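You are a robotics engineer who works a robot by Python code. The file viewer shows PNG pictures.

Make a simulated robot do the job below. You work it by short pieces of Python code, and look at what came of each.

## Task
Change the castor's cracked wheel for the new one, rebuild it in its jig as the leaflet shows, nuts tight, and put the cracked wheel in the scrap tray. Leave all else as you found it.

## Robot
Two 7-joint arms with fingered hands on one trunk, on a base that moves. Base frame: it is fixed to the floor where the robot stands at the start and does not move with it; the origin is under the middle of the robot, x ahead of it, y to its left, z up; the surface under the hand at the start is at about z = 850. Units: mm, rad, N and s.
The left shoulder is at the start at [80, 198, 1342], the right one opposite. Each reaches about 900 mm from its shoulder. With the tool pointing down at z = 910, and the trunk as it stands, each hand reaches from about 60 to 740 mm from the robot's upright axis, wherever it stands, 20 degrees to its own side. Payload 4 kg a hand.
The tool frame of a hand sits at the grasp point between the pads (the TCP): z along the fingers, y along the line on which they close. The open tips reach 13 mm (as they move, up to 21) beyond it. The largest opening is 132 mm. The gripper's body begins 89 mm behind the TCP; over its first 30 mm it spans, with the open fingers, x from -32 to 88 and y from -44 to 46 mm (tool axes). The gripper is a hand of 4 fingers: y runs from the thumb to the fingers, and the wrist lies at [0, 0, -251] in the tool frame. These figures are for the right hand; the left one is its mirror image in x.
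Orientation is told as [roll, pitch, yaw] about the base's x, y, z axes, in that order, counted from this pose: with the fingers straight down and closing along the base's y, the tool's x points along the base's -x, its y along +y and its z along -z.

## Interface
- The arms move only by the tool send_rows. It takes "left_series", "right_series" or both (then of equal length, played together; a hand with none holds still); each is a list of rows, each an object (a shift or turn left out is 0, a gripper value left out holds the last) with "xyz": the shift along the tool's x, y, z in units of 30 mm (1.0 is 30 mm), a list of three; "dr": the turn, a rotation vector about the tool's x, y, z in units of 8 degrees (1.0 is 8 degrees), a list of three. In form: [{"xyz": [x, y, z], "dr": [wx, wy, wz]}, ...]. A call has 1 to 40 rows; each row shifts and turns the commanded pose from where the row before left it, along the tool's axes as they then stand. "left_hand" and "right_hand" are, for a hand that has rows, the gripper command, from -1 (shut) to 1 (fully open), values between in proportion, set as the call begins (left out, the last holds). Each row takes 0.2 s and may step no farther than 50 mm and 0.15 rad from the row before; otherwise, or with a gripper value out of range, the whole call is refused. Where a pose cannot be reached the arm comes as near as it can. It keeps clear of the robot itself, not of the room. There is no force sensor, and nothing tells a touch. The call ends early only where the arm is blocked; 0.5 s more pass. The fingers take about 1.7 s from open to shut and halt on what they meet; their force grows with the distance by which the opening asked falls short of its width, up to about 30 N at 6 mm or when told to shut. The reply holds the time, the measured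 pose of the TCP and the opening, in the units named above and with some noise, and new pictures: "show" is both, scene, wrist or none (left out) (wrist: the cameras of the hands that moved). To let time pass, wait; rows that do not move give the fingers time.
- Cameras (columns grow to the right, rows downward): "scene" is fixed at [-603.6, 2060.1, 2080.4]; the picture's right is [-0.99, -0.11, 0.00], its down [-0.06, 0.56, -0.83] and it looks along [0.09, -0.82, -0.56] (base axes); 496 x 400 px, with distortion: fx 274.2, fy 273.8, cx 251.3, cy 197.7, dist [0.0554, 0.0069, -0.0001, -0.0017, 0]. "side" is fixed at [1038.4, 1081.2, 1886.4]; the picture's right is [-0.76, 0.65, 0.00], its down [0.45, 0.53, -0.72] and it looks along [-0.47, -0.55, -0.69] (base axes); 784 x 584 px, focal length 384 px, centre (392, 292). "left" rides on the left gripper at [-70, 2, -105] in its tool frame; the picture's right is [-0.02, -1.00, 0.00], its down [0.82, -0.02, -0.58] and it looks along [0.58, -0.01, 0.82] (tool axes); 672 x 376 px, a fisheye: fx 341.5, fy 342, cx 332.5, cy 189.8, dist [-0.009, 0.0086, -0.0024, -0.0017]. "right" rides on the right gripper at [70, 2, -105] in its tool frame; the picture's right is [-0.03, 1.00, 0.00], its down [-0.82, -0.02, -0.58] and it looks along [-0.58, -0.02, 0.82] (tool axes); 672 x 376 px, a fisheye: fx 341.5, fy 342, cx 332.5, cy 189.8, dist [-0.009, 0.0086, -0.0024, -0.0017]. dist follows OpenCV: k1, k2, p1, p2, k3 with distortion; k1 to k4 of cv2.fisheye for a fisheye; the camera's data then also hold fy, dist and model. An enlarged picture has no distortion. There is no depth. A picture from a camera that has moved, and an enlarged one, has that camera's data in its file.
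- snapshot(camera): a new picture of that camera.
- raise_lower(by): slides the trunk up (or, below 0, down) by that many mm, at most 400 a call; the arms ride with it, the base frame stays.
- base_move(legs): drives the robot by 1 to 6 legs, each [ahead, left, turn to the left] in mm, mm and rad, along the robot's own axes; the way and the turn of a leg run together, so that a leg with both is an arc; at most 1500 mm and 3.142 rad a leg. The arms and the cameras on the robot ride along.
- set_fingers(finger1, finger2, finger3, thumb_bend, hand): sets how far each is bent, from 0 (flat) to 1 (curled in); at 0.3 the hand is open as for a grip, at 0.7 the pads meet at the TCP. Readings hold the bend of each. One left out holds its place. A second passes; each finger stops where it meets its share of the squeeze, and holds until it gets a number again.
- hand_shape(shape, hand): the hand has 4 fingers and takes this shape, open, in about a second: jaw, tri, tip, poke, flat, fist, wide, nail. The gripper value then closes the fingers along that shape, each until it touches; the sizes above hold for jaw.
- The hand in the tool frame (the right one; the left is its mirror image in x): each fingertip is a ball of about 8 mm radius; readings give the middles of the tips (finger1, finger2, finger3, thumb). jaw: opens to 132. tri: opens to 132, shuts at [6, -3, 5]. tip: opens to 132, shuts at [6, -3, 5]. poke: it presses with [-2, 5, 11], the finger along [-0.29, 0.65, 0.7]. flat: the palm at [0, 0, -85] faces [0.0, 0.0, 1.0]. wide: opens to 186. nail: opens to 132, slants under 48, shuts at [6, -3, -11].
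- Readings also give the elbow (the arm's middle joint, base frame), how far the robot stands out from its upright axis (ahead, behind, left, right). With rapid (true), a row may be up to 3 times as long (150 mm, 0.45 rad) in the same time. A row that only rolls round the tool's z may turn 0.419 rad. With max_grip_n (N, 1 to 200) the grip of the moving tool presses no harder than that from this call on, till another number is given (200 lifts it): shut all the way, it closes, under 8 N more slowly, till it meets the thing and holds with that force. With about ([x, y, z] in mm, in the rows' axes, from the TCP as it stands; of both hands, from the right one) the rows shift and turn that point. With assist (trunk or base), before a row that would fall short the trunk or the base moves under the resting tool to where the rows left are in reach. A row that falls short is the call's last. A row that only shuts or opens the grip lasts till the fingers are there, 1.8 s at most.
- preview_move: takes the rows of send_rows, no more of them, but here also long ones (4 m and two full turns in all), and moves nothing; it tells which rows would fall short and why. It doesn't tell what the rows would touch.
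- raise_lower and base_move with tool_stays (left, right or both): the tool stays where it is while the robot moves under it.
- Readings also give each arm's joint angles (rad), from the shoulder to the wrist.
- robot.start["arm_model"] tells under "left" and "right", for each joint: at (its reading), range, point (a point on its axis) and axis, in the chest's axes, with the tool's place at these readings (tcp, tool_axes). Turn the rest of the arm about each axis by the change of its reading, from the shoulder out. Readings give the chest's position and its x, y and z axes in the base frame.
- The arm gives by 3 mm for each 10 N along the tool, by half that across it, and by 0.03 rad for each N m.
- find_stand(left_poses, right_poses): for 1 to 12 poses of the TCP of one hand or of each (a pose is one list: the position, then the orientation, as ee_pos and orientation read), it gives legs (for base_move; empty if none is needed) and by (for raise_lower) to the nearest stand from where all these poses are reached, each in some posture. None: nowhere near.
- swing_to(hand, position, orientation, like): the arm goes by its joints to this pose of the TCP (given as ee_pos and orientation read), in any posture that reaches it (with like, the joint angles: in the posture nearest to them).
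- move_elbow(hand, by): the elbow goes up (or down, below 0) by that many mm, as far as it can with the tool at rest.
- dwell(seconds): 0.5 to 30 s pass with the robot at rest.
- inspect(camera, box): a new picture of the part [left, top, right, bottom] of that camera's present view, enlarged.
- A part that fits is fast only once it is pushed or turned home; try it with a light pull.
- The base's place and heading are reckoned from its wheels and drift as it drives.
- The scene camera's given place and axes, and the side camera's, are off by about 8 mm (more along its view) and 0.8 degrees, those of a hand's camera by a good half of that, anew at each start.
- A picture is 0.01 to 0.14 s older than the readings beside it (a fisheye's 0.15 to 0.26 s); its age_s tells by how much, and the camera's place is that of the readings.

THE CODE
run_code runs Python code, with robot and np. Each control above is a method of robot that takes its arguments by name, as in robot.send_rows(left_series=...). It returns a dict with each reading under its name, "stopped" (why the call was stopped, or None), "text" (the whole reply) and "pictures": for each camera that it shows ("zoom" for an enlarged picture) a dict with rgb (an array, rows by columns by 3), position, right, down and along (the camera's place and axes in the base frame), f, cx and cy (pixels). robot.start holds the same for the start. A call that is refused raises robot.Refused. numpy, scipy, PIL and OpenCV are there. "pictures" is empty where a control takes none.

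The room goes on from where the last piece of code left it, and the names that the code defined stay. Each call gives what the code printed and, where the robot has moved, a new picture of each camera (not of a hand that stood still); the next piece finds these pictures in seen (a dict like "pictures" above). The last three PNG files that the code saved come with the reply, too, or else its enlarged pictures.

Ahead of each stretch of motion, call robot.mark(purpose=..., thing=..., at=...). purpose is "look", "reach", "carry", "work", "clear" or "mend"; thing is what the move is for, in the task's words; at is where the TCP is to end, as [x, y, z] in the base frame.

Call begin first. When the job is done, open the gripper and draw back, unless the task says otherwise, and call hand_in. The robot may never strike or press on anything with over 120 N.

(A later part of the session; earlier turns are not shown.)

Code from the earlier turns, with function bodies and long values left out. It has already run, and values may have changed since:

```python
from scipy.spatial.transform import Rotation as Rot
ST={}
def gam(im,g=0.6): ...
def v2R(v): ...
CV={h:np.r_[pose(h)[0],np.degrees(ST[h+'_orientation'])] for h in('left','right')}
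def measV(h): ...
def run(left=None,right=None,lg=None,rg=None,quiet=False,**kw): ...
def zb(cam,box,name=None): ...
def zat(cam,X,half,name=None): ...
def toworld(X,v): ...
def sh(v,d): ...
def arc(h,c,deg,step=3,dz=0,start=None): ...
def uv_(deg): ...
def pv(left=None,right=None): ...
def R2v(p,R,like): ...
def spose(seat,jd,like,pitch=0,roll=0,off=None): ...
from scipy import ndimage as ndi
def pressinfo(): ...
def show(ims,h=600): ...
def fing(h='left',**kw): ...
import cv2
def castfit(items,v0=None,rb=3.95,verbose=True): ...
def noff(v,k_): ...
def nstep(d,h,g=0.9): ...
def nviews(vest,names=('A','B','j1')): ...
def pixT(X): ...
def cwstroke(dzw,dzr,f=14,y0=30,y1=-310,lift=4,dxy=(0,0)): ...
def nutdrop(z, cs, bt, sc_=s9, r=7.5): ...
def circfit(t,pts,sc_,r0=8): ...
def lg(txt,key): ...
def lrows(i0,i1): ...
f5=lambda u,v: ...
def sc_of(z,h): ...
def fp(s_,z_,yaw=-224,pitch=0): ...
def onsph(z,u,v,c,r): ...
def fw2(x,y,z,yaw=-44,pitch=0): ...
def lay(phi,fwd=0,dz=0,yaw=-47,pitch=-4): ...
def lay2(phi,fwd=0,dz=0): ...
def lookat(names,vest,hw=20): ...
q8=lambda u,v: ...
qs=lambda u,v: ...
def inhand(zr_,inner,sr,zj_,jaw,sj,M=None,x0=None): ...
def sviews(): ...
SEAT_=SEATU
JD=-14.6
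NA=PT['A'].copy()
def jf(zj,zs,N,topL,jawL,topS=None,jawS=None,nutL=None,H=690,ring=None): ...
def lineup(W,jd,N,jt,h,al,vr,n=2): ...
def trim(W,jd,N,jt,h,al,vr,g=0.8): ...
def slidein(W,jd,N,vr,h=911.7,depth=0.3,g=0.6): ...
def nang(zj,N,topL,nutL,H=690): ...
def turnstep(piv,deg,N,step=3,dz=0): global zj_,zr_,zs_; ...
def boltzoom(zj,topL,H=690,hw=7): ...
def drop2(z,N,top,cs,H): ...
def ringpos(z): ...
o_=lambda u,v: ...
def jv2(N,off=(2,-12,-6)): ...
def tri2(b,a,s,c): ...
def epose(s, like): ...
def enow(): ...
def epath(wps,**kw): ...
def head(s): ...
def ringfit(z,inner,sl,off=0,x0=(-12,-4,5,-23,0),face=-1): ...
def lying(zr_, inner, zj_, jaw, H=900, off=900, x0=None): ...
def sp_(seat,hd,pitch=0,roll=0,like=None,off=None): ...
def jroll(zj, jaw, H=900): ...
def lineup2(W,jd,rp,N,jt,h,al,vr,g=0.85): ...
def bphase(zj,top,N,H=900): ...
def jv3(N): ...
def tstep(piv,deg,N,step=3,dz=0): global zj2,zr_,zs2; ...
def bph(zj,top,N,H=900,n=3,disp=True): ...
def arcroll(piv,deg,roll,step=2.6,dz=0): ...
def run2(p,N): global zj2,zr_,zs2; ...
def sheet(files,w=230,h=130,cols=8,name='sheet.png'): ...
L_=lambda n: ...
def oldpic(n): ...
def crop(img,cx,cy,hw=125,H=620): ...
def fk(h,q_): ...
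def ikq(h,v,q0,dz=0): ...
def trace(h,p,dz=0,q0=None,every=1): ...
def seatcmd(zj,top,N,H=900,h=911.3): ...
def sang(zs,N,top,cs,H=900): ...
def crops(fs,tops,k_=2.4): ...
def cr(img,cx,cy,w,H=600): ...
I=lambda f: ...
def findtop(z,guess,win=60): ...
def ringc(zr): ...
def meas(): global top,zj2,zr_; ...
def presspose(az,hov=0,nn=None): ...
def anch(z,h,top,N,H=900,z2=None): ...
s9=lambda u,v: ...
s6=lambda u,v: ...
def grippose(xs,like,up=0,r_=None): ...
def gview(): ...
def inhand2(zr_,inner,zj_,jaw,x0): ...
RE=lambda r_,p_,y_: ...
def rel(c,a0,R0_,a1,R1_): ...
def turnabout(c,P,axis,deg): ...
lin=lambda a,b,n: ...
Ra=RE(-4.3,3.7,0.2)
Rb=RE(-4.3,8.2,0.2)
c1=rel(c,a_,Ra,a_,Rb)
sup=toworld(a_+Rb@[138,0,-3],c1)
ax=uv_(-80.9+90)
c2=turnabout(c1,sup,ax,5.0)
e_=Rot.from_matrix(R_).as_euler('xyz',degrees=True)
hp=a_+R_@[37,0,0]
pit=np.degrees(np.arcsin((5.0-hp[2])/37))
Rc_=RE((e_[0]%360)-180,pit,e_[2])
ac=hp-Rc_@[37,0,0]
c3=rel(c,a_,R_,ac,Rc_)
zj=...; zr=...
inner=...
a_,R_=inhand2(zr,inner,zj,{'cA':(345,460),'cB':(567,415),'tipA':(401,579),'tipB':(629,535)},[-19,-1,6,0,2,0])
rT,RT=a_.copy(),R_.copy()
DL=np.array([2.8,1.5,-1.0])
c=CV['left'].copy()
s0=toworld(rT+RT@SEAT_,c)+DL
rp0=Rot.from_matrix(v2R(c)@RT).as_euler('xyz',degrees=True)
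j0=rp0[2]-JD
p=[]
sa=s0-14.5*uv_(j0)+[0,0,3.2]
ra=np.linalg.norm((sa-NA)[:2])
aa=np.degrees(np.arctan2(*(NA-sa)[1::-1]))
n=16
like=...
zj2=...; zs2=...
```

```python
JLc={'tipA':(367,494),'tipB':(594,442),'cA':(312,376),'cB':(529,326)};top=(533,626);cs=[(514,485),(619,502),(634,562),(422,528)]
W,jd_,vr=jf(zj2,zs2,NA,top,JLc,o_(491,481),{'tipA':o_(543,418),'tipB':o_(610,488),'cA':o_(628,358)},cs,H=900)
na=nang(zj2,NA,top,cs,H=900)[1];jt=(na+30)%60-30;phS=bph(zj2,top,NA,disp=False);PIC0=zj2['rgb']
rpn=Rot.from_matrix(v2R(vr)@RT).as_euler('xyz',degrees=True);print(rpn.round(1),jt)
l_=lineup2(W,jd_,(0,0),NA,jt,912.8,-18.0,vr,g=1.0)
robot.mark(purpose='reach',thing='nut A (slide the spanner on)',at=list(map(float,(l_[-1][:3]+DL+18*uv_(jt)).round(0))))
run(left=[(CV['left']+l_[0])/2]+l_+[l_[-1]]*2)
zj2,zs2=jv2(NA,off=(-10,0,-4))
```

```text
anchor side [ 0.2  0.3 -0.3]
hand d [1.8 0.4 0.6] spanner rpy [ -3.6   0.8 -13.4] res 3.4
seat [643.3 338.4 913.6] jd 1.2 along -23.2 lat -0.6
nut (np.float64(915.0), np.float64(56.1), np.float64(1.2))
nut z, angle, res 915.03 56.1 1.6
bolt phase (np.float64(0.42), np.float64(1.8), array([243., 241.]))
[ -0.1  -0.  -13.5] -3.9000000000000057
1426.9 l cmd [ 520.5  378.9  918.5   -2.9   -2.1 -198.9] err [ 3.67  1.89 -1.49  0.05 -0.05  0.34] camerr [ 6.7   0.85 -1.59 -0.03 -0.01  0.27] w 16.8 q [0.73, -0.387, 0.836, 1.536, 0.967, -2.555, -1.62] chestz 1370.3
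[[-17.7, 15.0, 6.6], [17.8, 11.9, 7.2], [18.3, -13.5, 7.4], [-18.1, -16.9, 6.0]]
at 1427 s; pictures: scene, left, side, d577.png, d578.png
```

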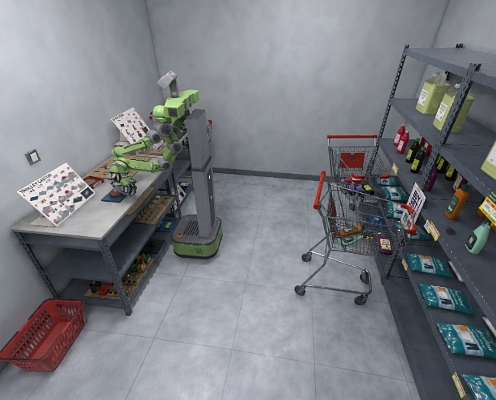

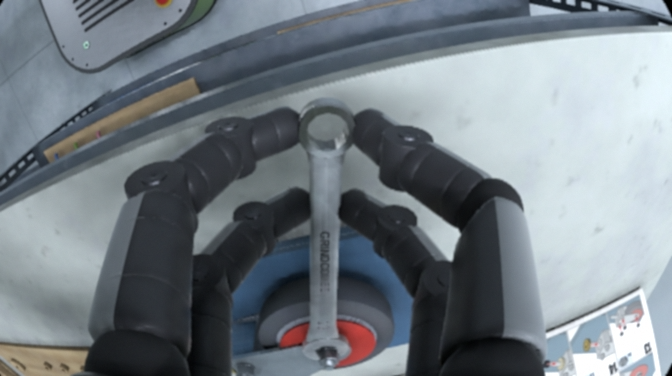

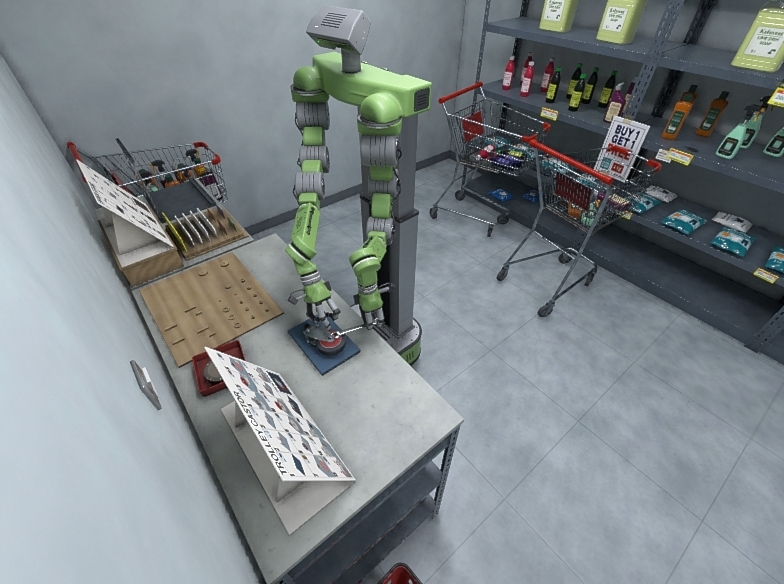

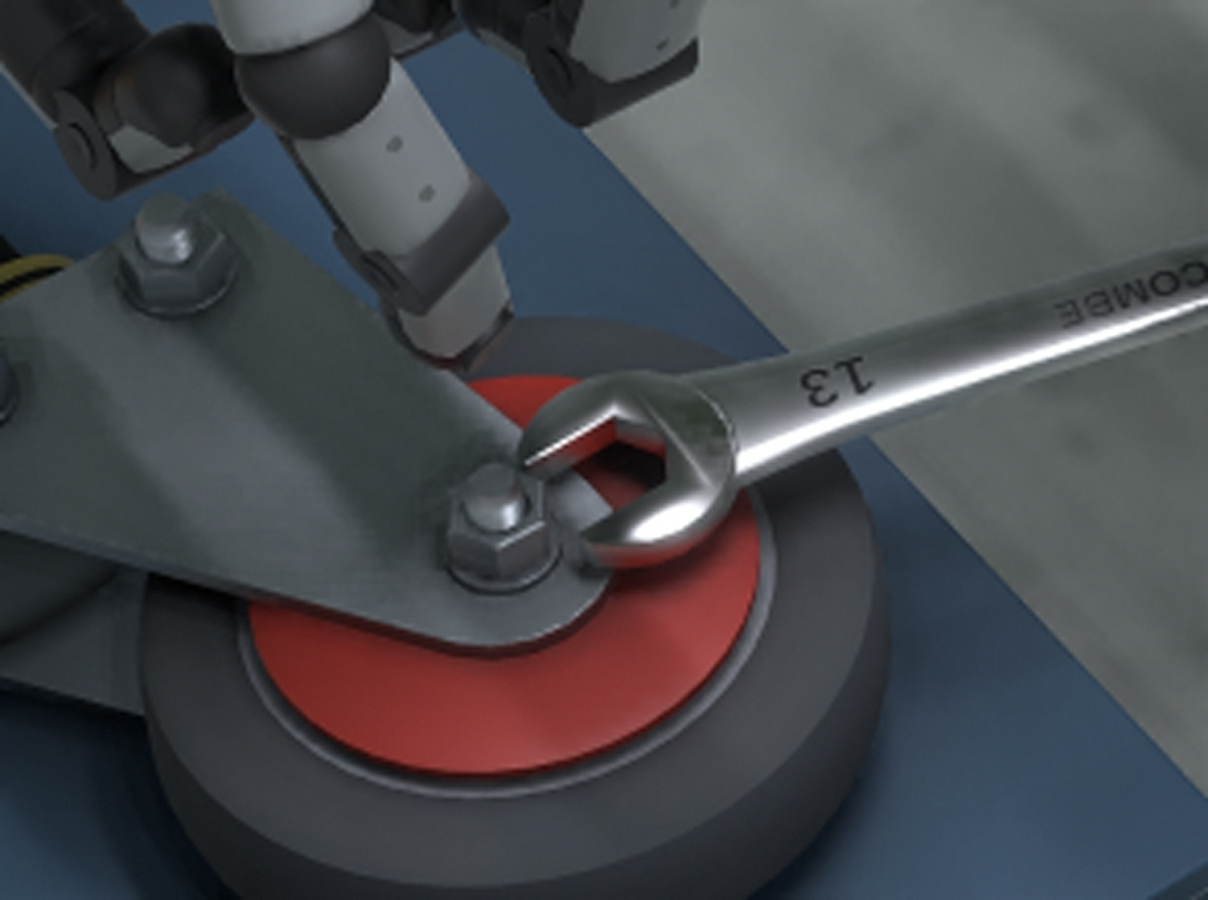

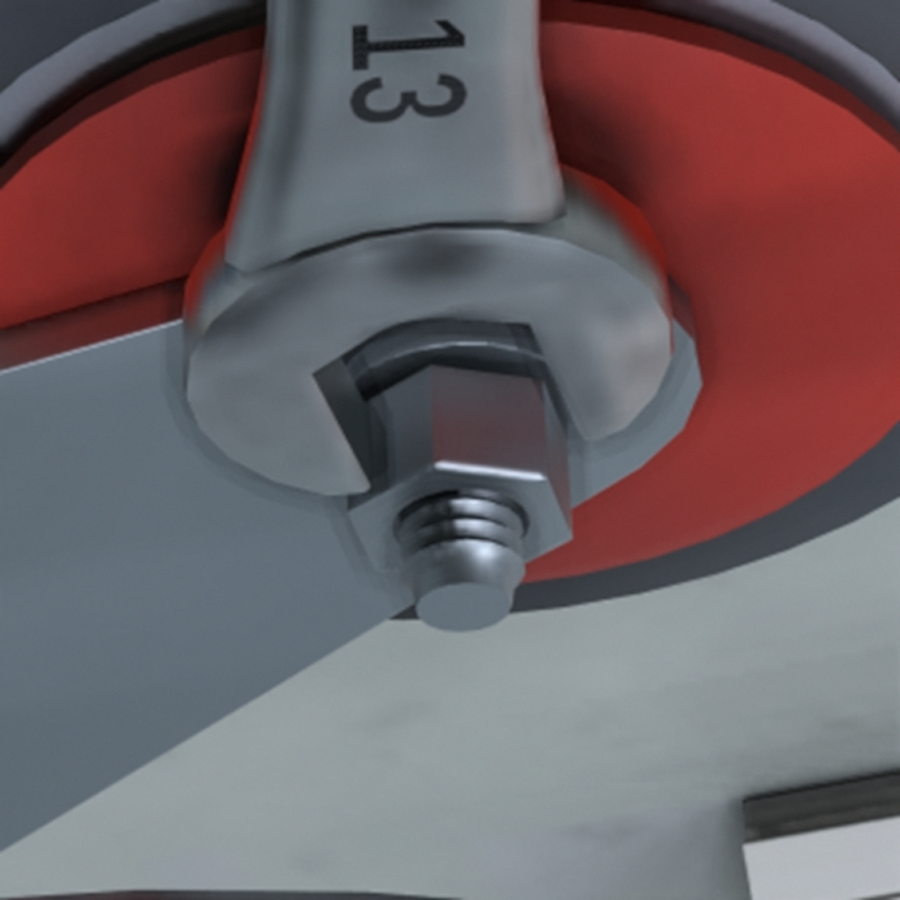

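```python
JLc={'tipA':(367,492),'tipB':(594,440),'cA':(312,374),'cB':(529,324)};top=(464,606);cs=[(436,464),(546,477),(571,538),(348,512)]
W,jd_,vr=jf(zj2,zs2,NA,top,JLc,o_(491,481),{'tipA':o_(526,463),'tipB':o_(583,543),'cA':o_(617,408)},cs,H=900)
p=slidein(W,jd_,NA,vr,h=912.6,depth=-0.3,g=0.85)
cR=CV['right'].copy();th=np.array(ST['right_fingertips'][3]);vRr=np.r_[cR[:3]+[3.2,0.0,1.3],cR[3:]];tw=toworld(th,vRr);print('thumb now',tw.round(1))
tgt=NA+[0,0,8+6];cR1=sh(cR,tgt-tw);pr=[cR+(cR1-cR)*t for t in (0.1,0.3,0.55,0.8,0.95,1)]
if abs((W-NA)@uv_(jd_+90))<3.2 and pv(left=p,right=pr):
    run(left=p+[p[-1]]*2,right=pr+[pr[-1]]*2)
    zj2,zs2,zr_=jv3(NA);print(ringc(zr_),ST['right_fingertips'])
    zR=zat('right',NA+np.array([0,0,4]),22);show([gam(zR['rgb'],0.65)],800)
```

```text
anchor side [ 0.2  0.3 -0.3]
hand d [2.9 2.7 0.3] spanner rpy [ -3.7   0.9 -18.5] res 4.2
seat [649.7 343.1 912.3] jd -3.9 along -17.0 lat 2.5
nut (np.float64(915.05), np.float64(55.4), np.float64(1.5))
thumb now [669.  341.  959.8]
every row is in reach
1428.6 l cmd [ 537.   375.6  918.8   -2.9   -2.1 -198.9] err [ 2.59  1.75  0.42 -0.18 -0.05  0.28] camerr [ 4.02  1.65 -0.99 -0.07 -0.03  0.32] w 15.6 q [0.691, -0.363, 0.843, 1.501, 0.962, -2.55, -1.585] chestz 1370.3
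1428.6 r cmd [662.3 336.5 936.4 -32.2   6.9 180.8] err [ 4.62 -1.82  2.21 -0.06 -0.07 -0.04] camerr [ 6.01 -0.98  1.54 -0.06  0.13 -0.12] w 0.2 q [-0.894, 0.744, 0.447, 0.272, 0.632, -1.134, 2.606] chestz 1370.3
[[-18.2, 14.2, 5.3], [17.7, 10.5, 5.8], [17.7, -13.8, 6.2], [-18.3, -16.1, 5.1]]
(909, 290, 1) [[18.3, 10.9, -33.3], [-17.7, 11.1, -32.9], [-18.2, -11.2, -32.1], [0.6, -0.5, 4.7]]
at 1429 s; pictures: scene, right, left, side, d579.png, d580.png, d581.png
```

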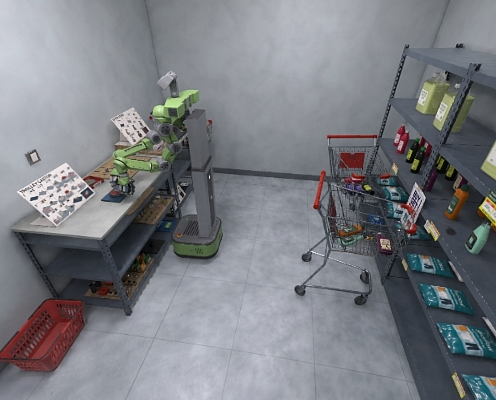

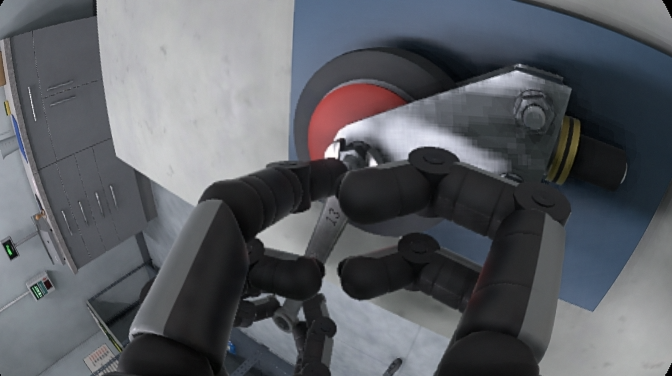

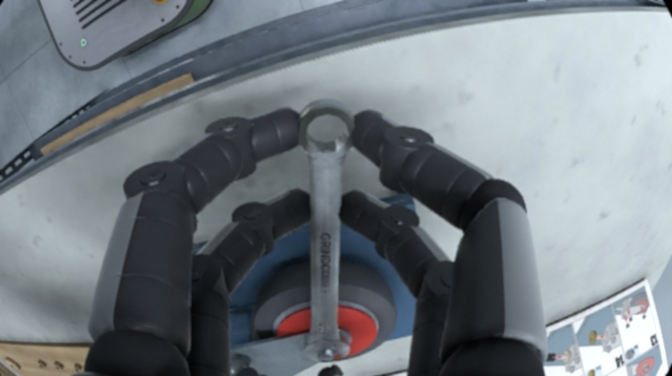

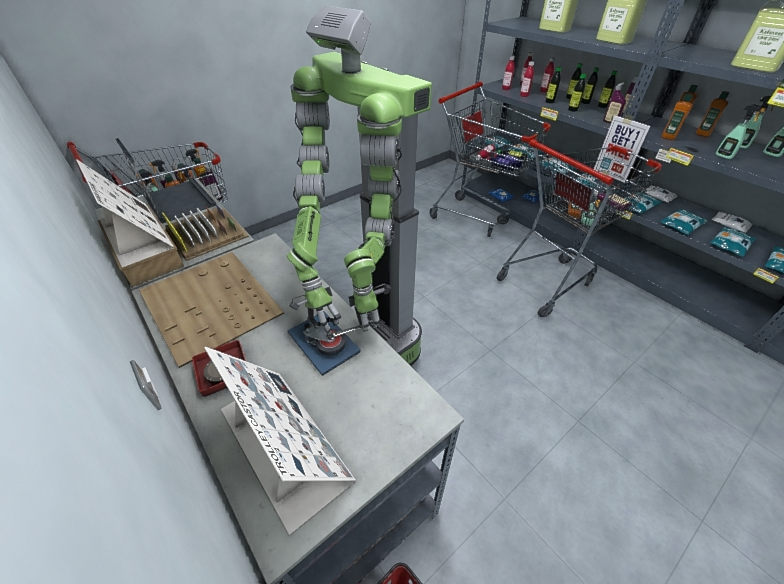

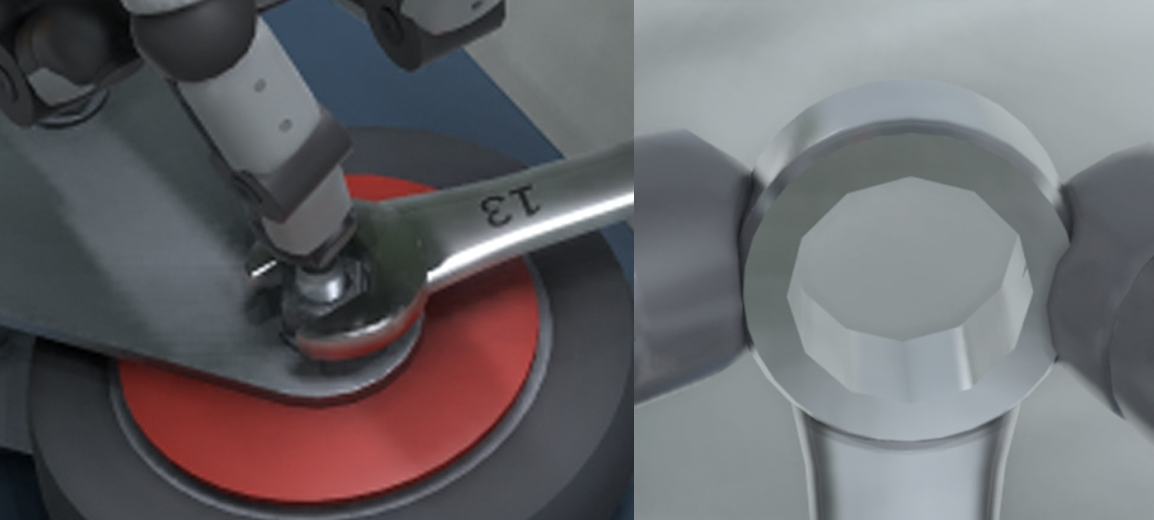

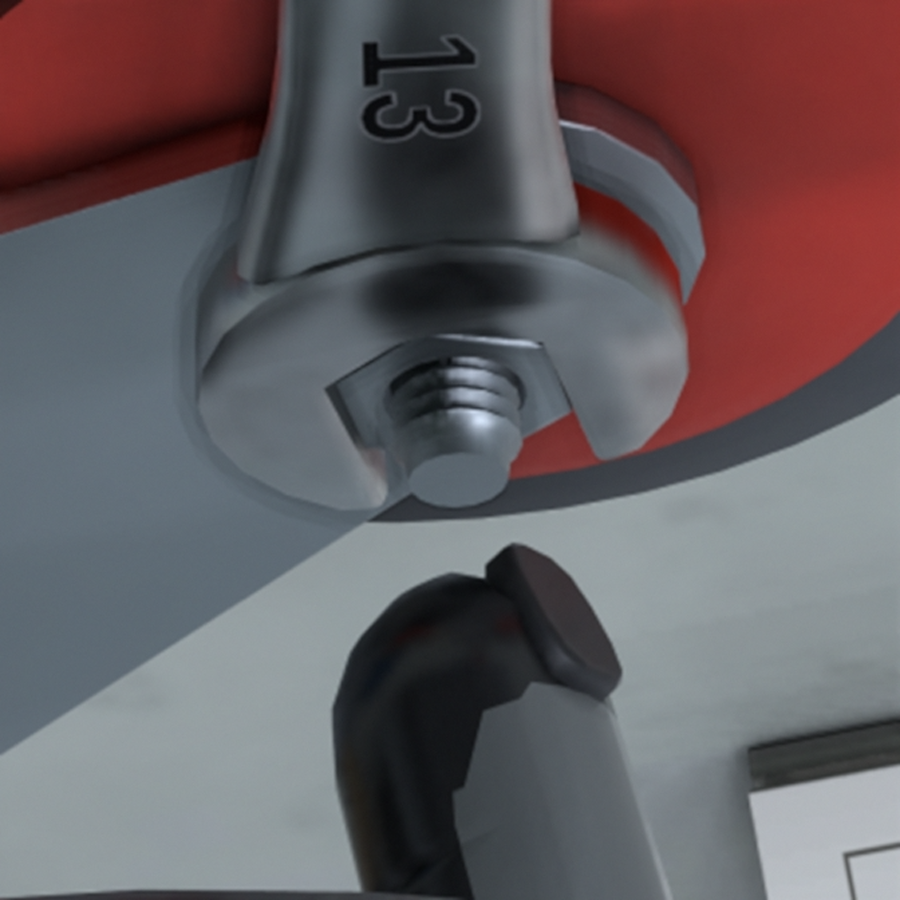

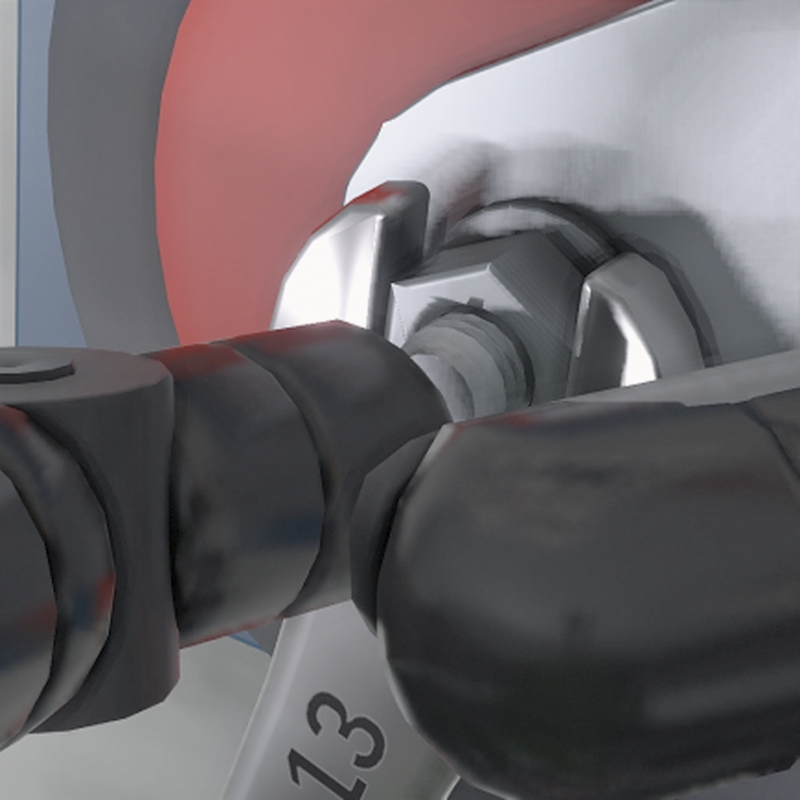

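```python
top=(459,480);pivA=seatcmd(zj2,top,NA,h=912.3);print(NA-pivA);PIC1=zj2['rgb']
cR=CV['right'].copy();E0=measV('right')-cR
touch=sh(cR,[-2.5,0.3,-6.0])
pr=[sh(cR,[-1.8,0.2,-2.0]),sh(cR,[-2.5,0.3,-4.5]),sh(touch,[0,0,-1.5]),sh(touch,uv_(80)*0.7+[0,0,-5]),sh(touch,uv_(80)*1.3+[0,0,-8.5])]
robot.mark(purpose='work',thing='axle bolt (hold it with the thumb)',at=list(map(float,pr[-1][:3].round(0))))
run(right=pr+[pr[-1]]*2);pressinfo()
zj2,zs2,zr_=jv3(NA);print(ringc(zr_),ST['right_fingertips'])
```

```text
bolt top in tool [131.1  -5.4  -7.6] model [131.4  -4.4  -8.2]
[ 3.642  1.69  -1.643]
1430.1 r cmd [660.  338.1 921.9 -32.2   6.9 180.8] err [ 4.5  -1.4   8.61 -0.47  0.22 -0.27] camerr [ 6.14 -1.5   8.14 -0.48  0.24 -0.24] w 0.2 q [-0.897, 0.766, 0.4, 0.267, 0.627, -1.094, 2.585] chestz 1371.5
 defl [-0.1  0.4  6.4 -0.4  0.3 -0.2] force [ 1. 12. 28.] thumb [0.6, -0.5, 4.7] meas z 930.5
[[-18.2, 14.2, 5.3], [17.7, 10.5, 5.8], [17.7, -13.8, 6.2], [-18.3, -16.1, 5.1]]
(906, 290, 1) [[18.3, 10.9, -33.3], [-17.7, 11.1, -32.9], [-18.2, -11.2, -32.1], [0.6, -0.5, 4.7]]
at 1430 s; pictures: scene, right, side, d582.png, d583.png
```

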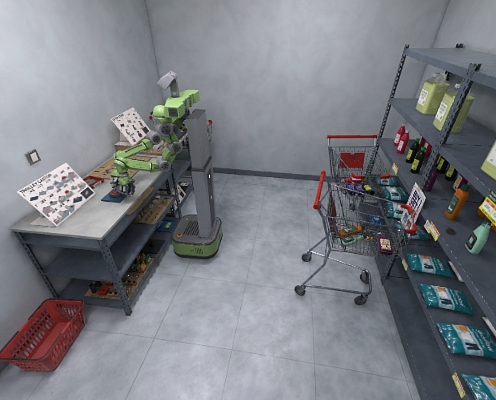

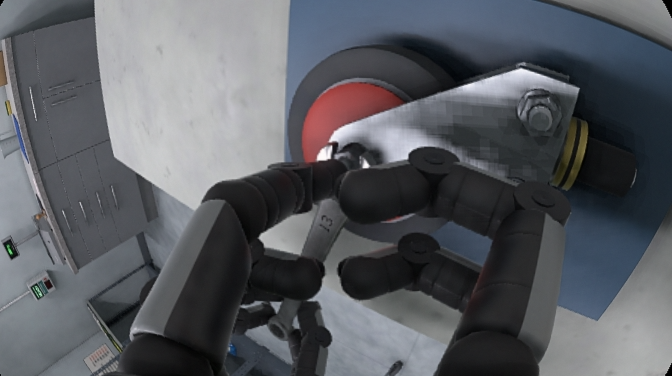

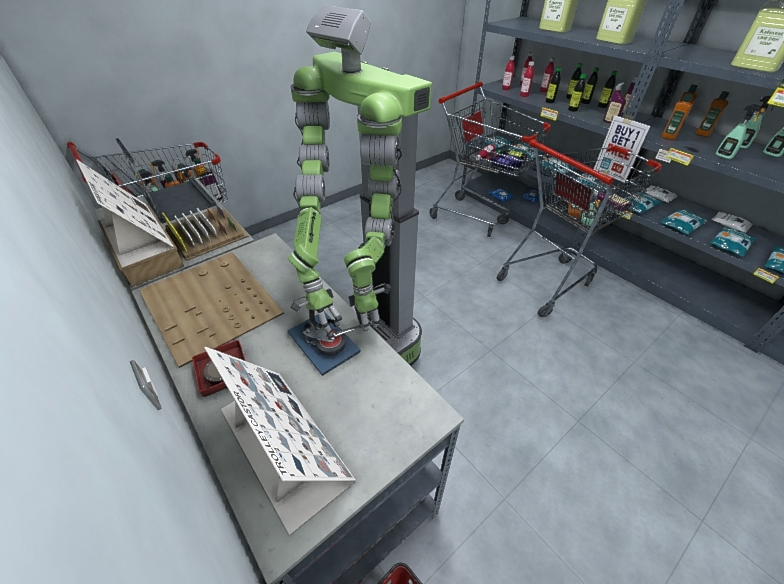

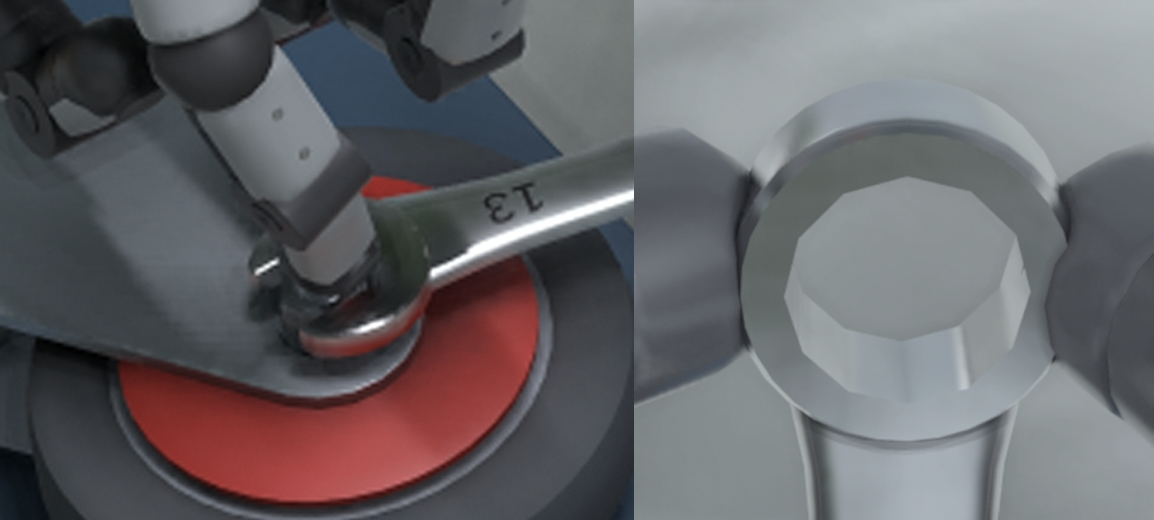

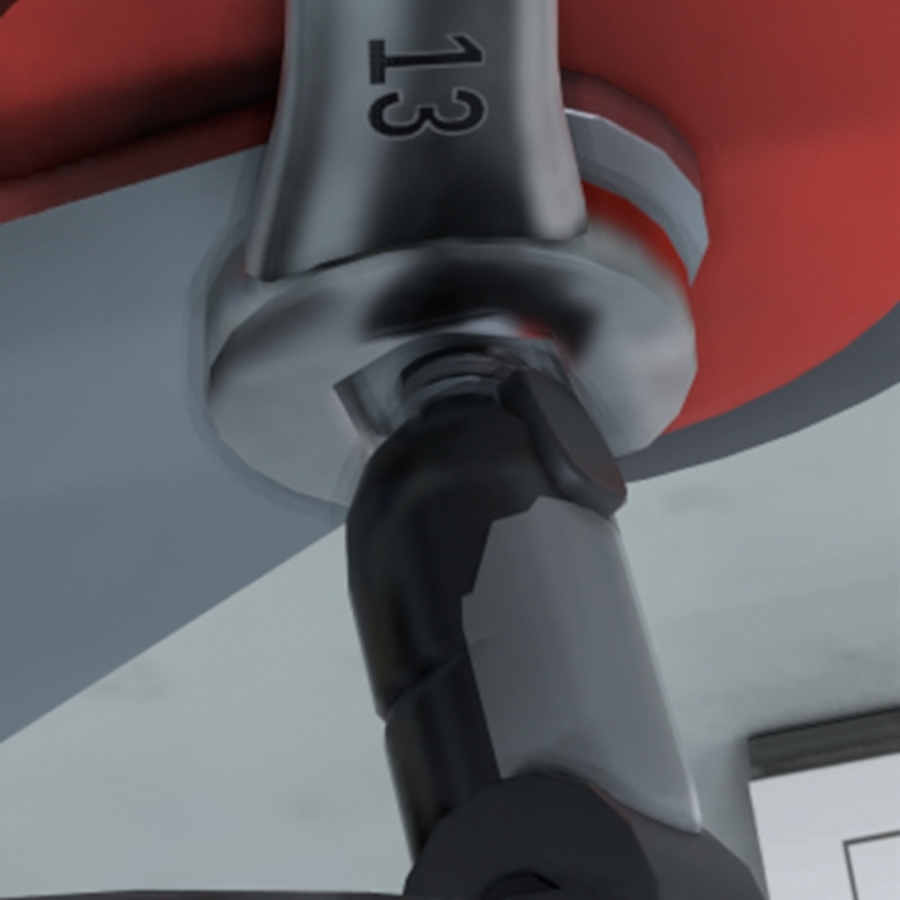

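```python
cR=CV['right'].copy();cR2=sh(cR,[0.6,0.2,-2.0]);pivA=pivA+[-0.6,0.4,0]
robot.mark(purpose='work',thing='nut A (tighten with the spanner)',at=list(map(float,(arc('left',pivA,-64,99)[-1][:3]).round(0))))
PICS=[];first=True
for deg in (-16,-12,-10):
    p=arc('left',pivA,deg,2.0,dz=-0.2);r=run(left=p+[p[-1]],right=([cR2]*(len(p)+1) if first else None));first=False
    if r['stopped'] or 'out of reach' in r['text']: break
    zj2=zb('left',[300,336,356,376]);zr_=zb('left',[285,90,365,170]);rc=ringc(zr_);PICS.append(zj2['rgb']);print('  ',rc,ST['left_fingertips']);pressinfo()
    if rc[1]<240 or rc[0]<845: print('ring far off');break
show([gam(p_[100:500,130:530],0.7) for p_ in PICS],600)
zj2,zs2,zr_=jv3(NA)
```

```text
1432.4 l cmd [ 552.2  408.7  918.6   -2.9   -2.1 -214.9] err [ 0.51  0.19 -0.58 -0.12  0.35  0.13] camerr [ 2.37 -0.67 -0.99 -0.13  0.14  0.11] w 15.6 q [0.742, -0.19, 0.689, 1.494, 0.969, -2.539, -1.922] chestz 1371.7
1432.4 r cmd [660.6 338.3 919.9 -32.2   6.9 180.8] err [ 4.2  -1.4  10.21 -0.52  0.39 -0.33] camerr [ 5.81 -1.39  9.83 -0.6   0.28 -0.26] w 0.2 q [-0.897, 0.777, 0.387, 0.265, 0.627, -1.087, 2.58] chestz 1371.7
   (889, 292, 1) [[-17.7, 14.9, 6.0], [17.7, 10.5, 5.8], [18.2, -13.1, 6.3], [-18.3, -16.1, 5.1]]
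 defl [-0.4  0.4  8.  -0.5  0.5 -0.3] force [-1. 14. 35.] thumb [0.6, -0.5, 4.7] meas z 930.1
1433.9 l cmd [ 569.3  430.1  918.4   -2.9   -2.1 -226.9] err [-0.26 -0.75 -1.88  0.16  0.47  0.27] camerr [ 1.56  0.47 -2.21  0.2   0.24  0.29] w 18.2 q [0.761, -0.072, 0.613, 1.44, 0.96, -2.513, -2.162] chestz 1371.1
   (860, 289, 1) [[-17.6, 16.8, 6.5], [18.0, 11.3, 6.1], [17.3, -12.3, 5.8], [-18.8, -16.2, 6.2]]
 defl [-0.6  0.2  8.2 -0.5  0.5 -0.3] force [-2. 14. 36.] thumb [-0.5, 0.8, 6.3] meas z 930.3
1435.6 l cmd [ 586.6  444.8  918.2   -2.9   -2.1 -236.9] err [-2.63 -0.5  -2.68  0.39  0.35  0.24] camerr [-1.19 -1.39 -2.99  0.26  0.18  0.29] w 20.0 q [0.764, 0.021, 0.548, 1.4, 0.942, -2.478, -2.363] chestz 1371.1
   (851, 231, 1.015) [[-17.8, 19.1, 5.9], [17.7, 11.6, 6.5], [17.3, -12.3, 5.8], [-18.8, -16.2, 6.2]]
 defl [-0.4  2.   8.6 -0.5  0.5 -0.3] force [-1. 24. 40.] thumb [-0.4, 0.2, 4.9] meas z 930.7
ring far off
[[-17.8, 19.1, 5.9], [17.7, 11.6, 6.5], [17.3, -12.3, 5.8], [-18.8, -16.2, 6.2]]
at 1436 s; pictures: scene, left, side, d584.png, d585.png, d586.png
```

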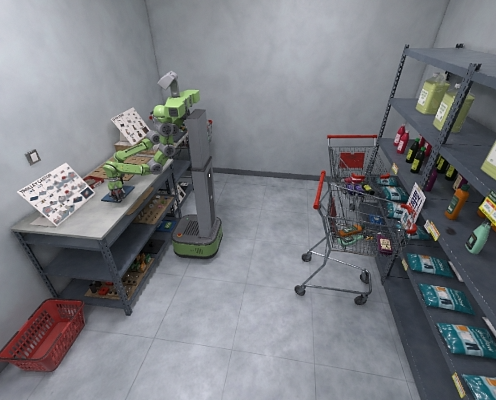

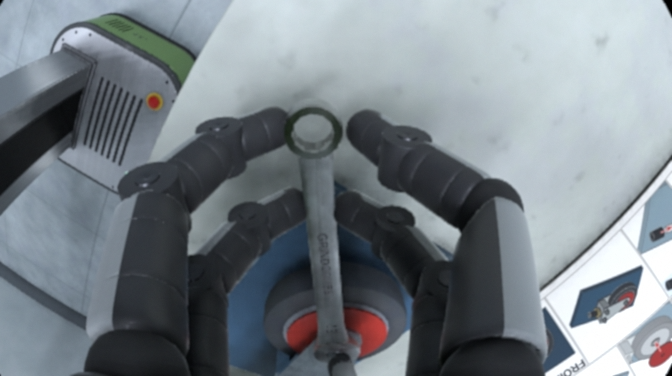

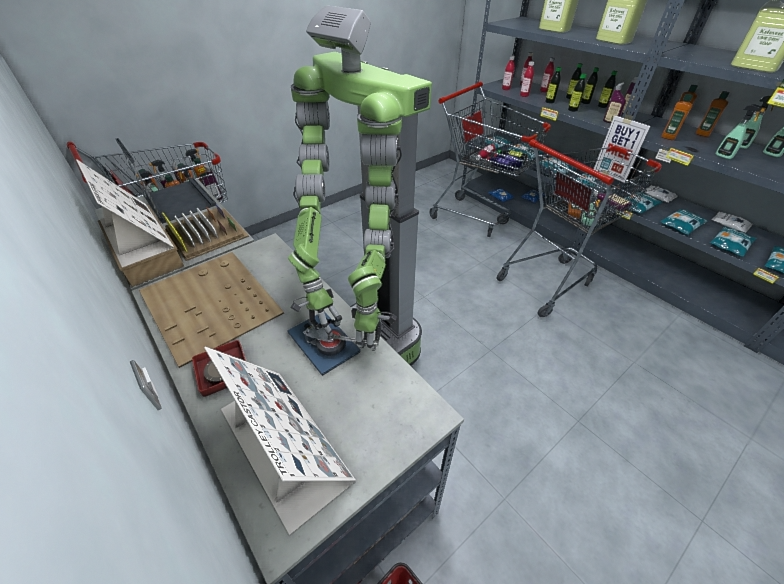

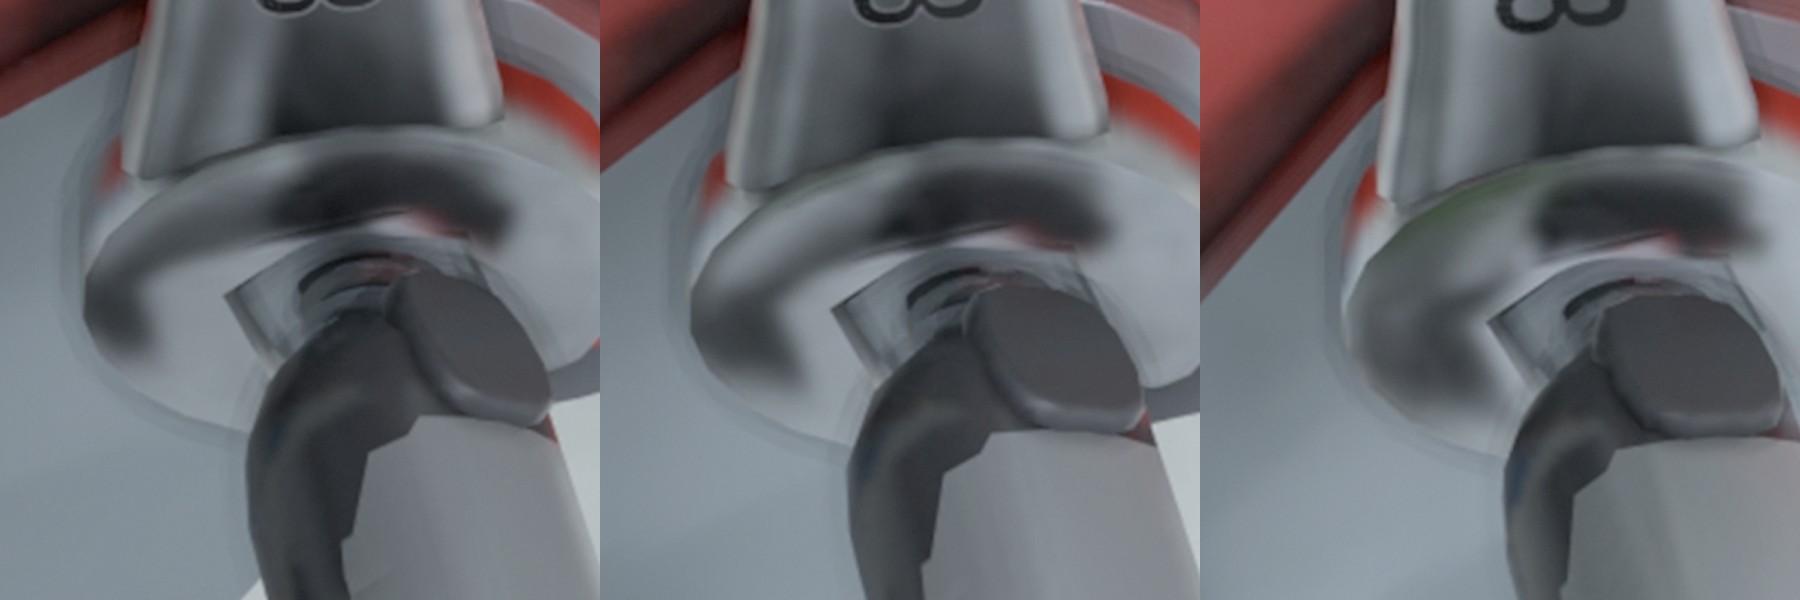

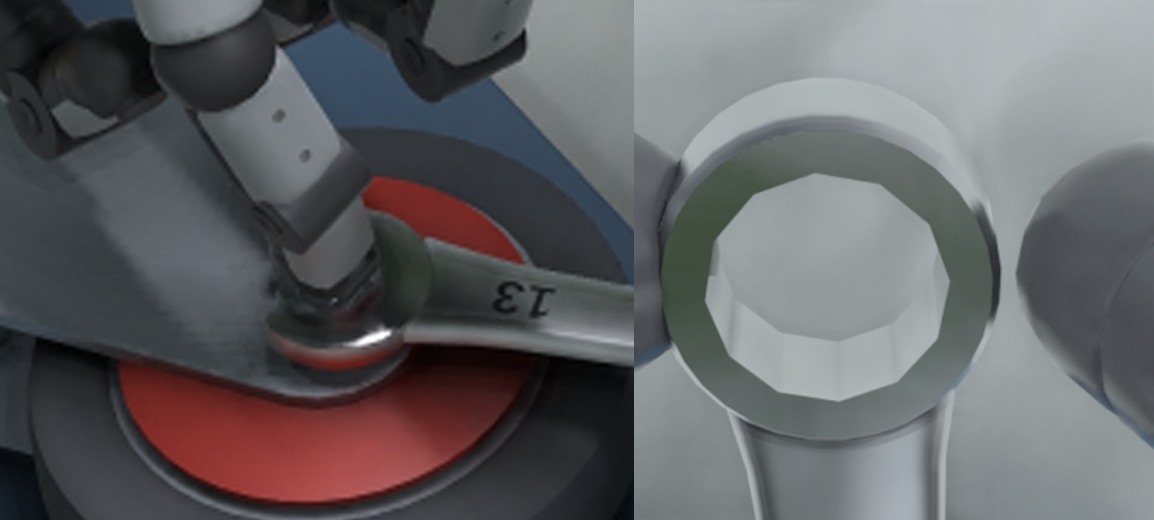

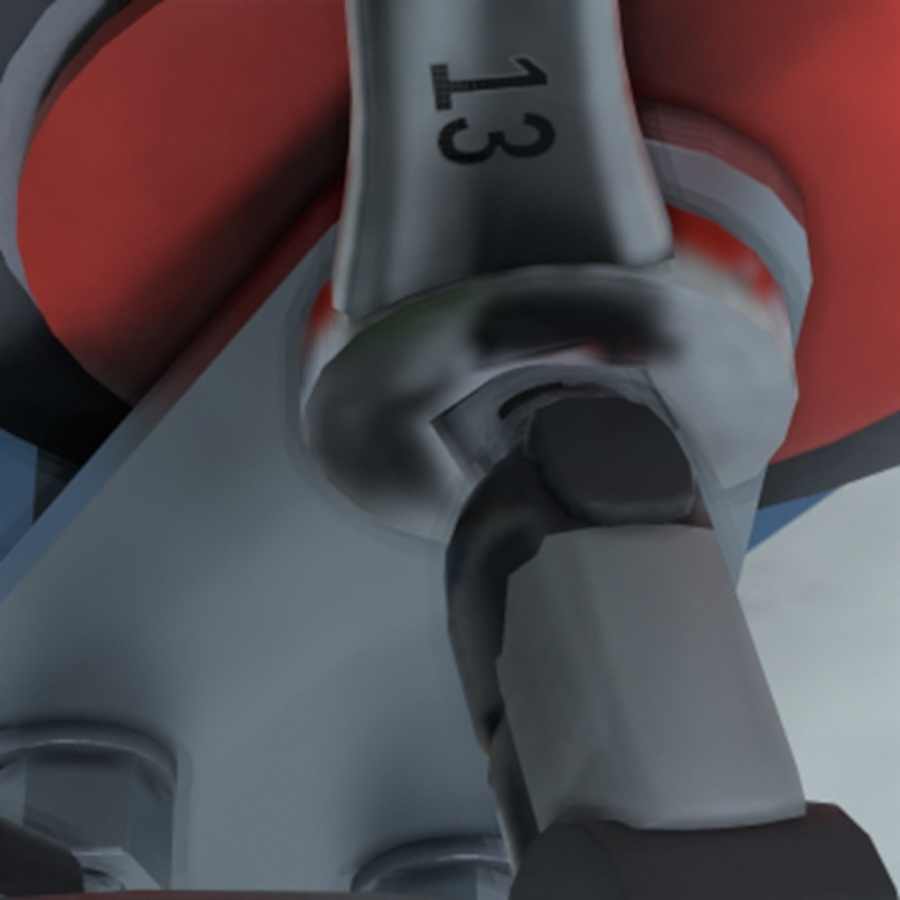

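```python
def ringc(zr):
    g=ndi.gaussian_filter(zr['rgb'].astype(float),(1.5,1.5,0));G=np.minimum(np.sqrt((np.gradient(g,axis=0)**2+np.gradient(g,axis=1)**2).sum(2)),3)
    best=(-9,)
    for s_ in (0.97,0.985,1,1.015,1.03):
        for an in (-1,-5,-9):
            K=np.zeros((341,341),np.uint8);P=np.array([[170+158.5*s_*np.cos(a),170+146.5*s_*np.sin(a)] for a in np.radians(np.arange(12)*30+an)]);cv2.polylines(K,[np.int32(P*16)],True,255,3,cv2.LINE_AA,4);K=K/K.sum()
            Sx=cv2.filter2D(G,-1,K)[260:420,170:430];i,j=np.unravel_index(Sx.argmax(),Sx.shape)
            if Sx.max()>best[0]: best=(Sx.max(),round((170+j)*520/672+634),round((260+i)*520/672),s_)
    return best[1:]
def jawtrack(z,T,x0):
    r_=cv2.matchTemplate(cv2.cvtColor(z['rgb'],cv2.COLOR_RGB2GRAY),T,cv2.TM_CCOEFF_NORMED);_,m,_,l=cv2.minMaxLoc(r_);return (round((l[0]-x0[0])*900/672),round((l[1]-x0[1])*900/672),round(m,2))
print(ringc(zr_));T13=cv2.cvtColor(zj2['rgb'],cv2.COLOR_RGB2GRAY)[35:130,312:422].copy();ZS=[zs2['rgb'][90:500,140:640]]
for deg in (-4,-4,-4):
    p=arc('left',pivA,deg,1.4);r=run(left=p+[p[-1]])
    if r['stopped'] or 'out of reach' in r['text']: break
    zj2=zb('left',[300,336,356,376]);zr_=zb('left',[285,90,365,170]);rc=ringc(zr_);print('  ring',rc,'jaw shift',jawtrack(zj2,T13,(312,35)),ST['left_fingertips'])
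    ZS.append(zat('side',NA+np.array([2,-8,-6]),9)['rgb'][90:500,140:640])
    if rc[1]<250 or rc[0]<800: print('ring far off');break
show([gam(z_,0.7) for z_ in ZS],380)
zj2,zs2,zr_=jv3(NA)
```

```text
(827, 287, 1)
1436.8 l cmd [ 594.2  449.8  918.2   -2.9   -2.1 -240.9] err [-1.95 -2.81 -2.28  0.51  0.12  0.11] camerr [-0.6  -2.1  -3.67  0.44  0.04  0.22] w 27.4 q [0.759, 0.065, 0.52, 1.375, 0.93, -2.461, -2.442] chestz 1372.2
  ring (766, 268, 1.03) jaw shift (-20, -8, 0.82) [[-17.8, 25.9, 7.9], [17.9, 17.5, 7.0], [17.3, -12.3, 5.8], [-18.8, -16.2, 6.2]]
ring far off
[[-17.8, 25.9, 7.9], [17.9, 17.5, 7.0], [17.3, -12.3, 5.8], [-18.8, -16.2, 6.2]]
at 1437 s; pictures: scene, left, side, d587.png, d588.png, d589.png
```

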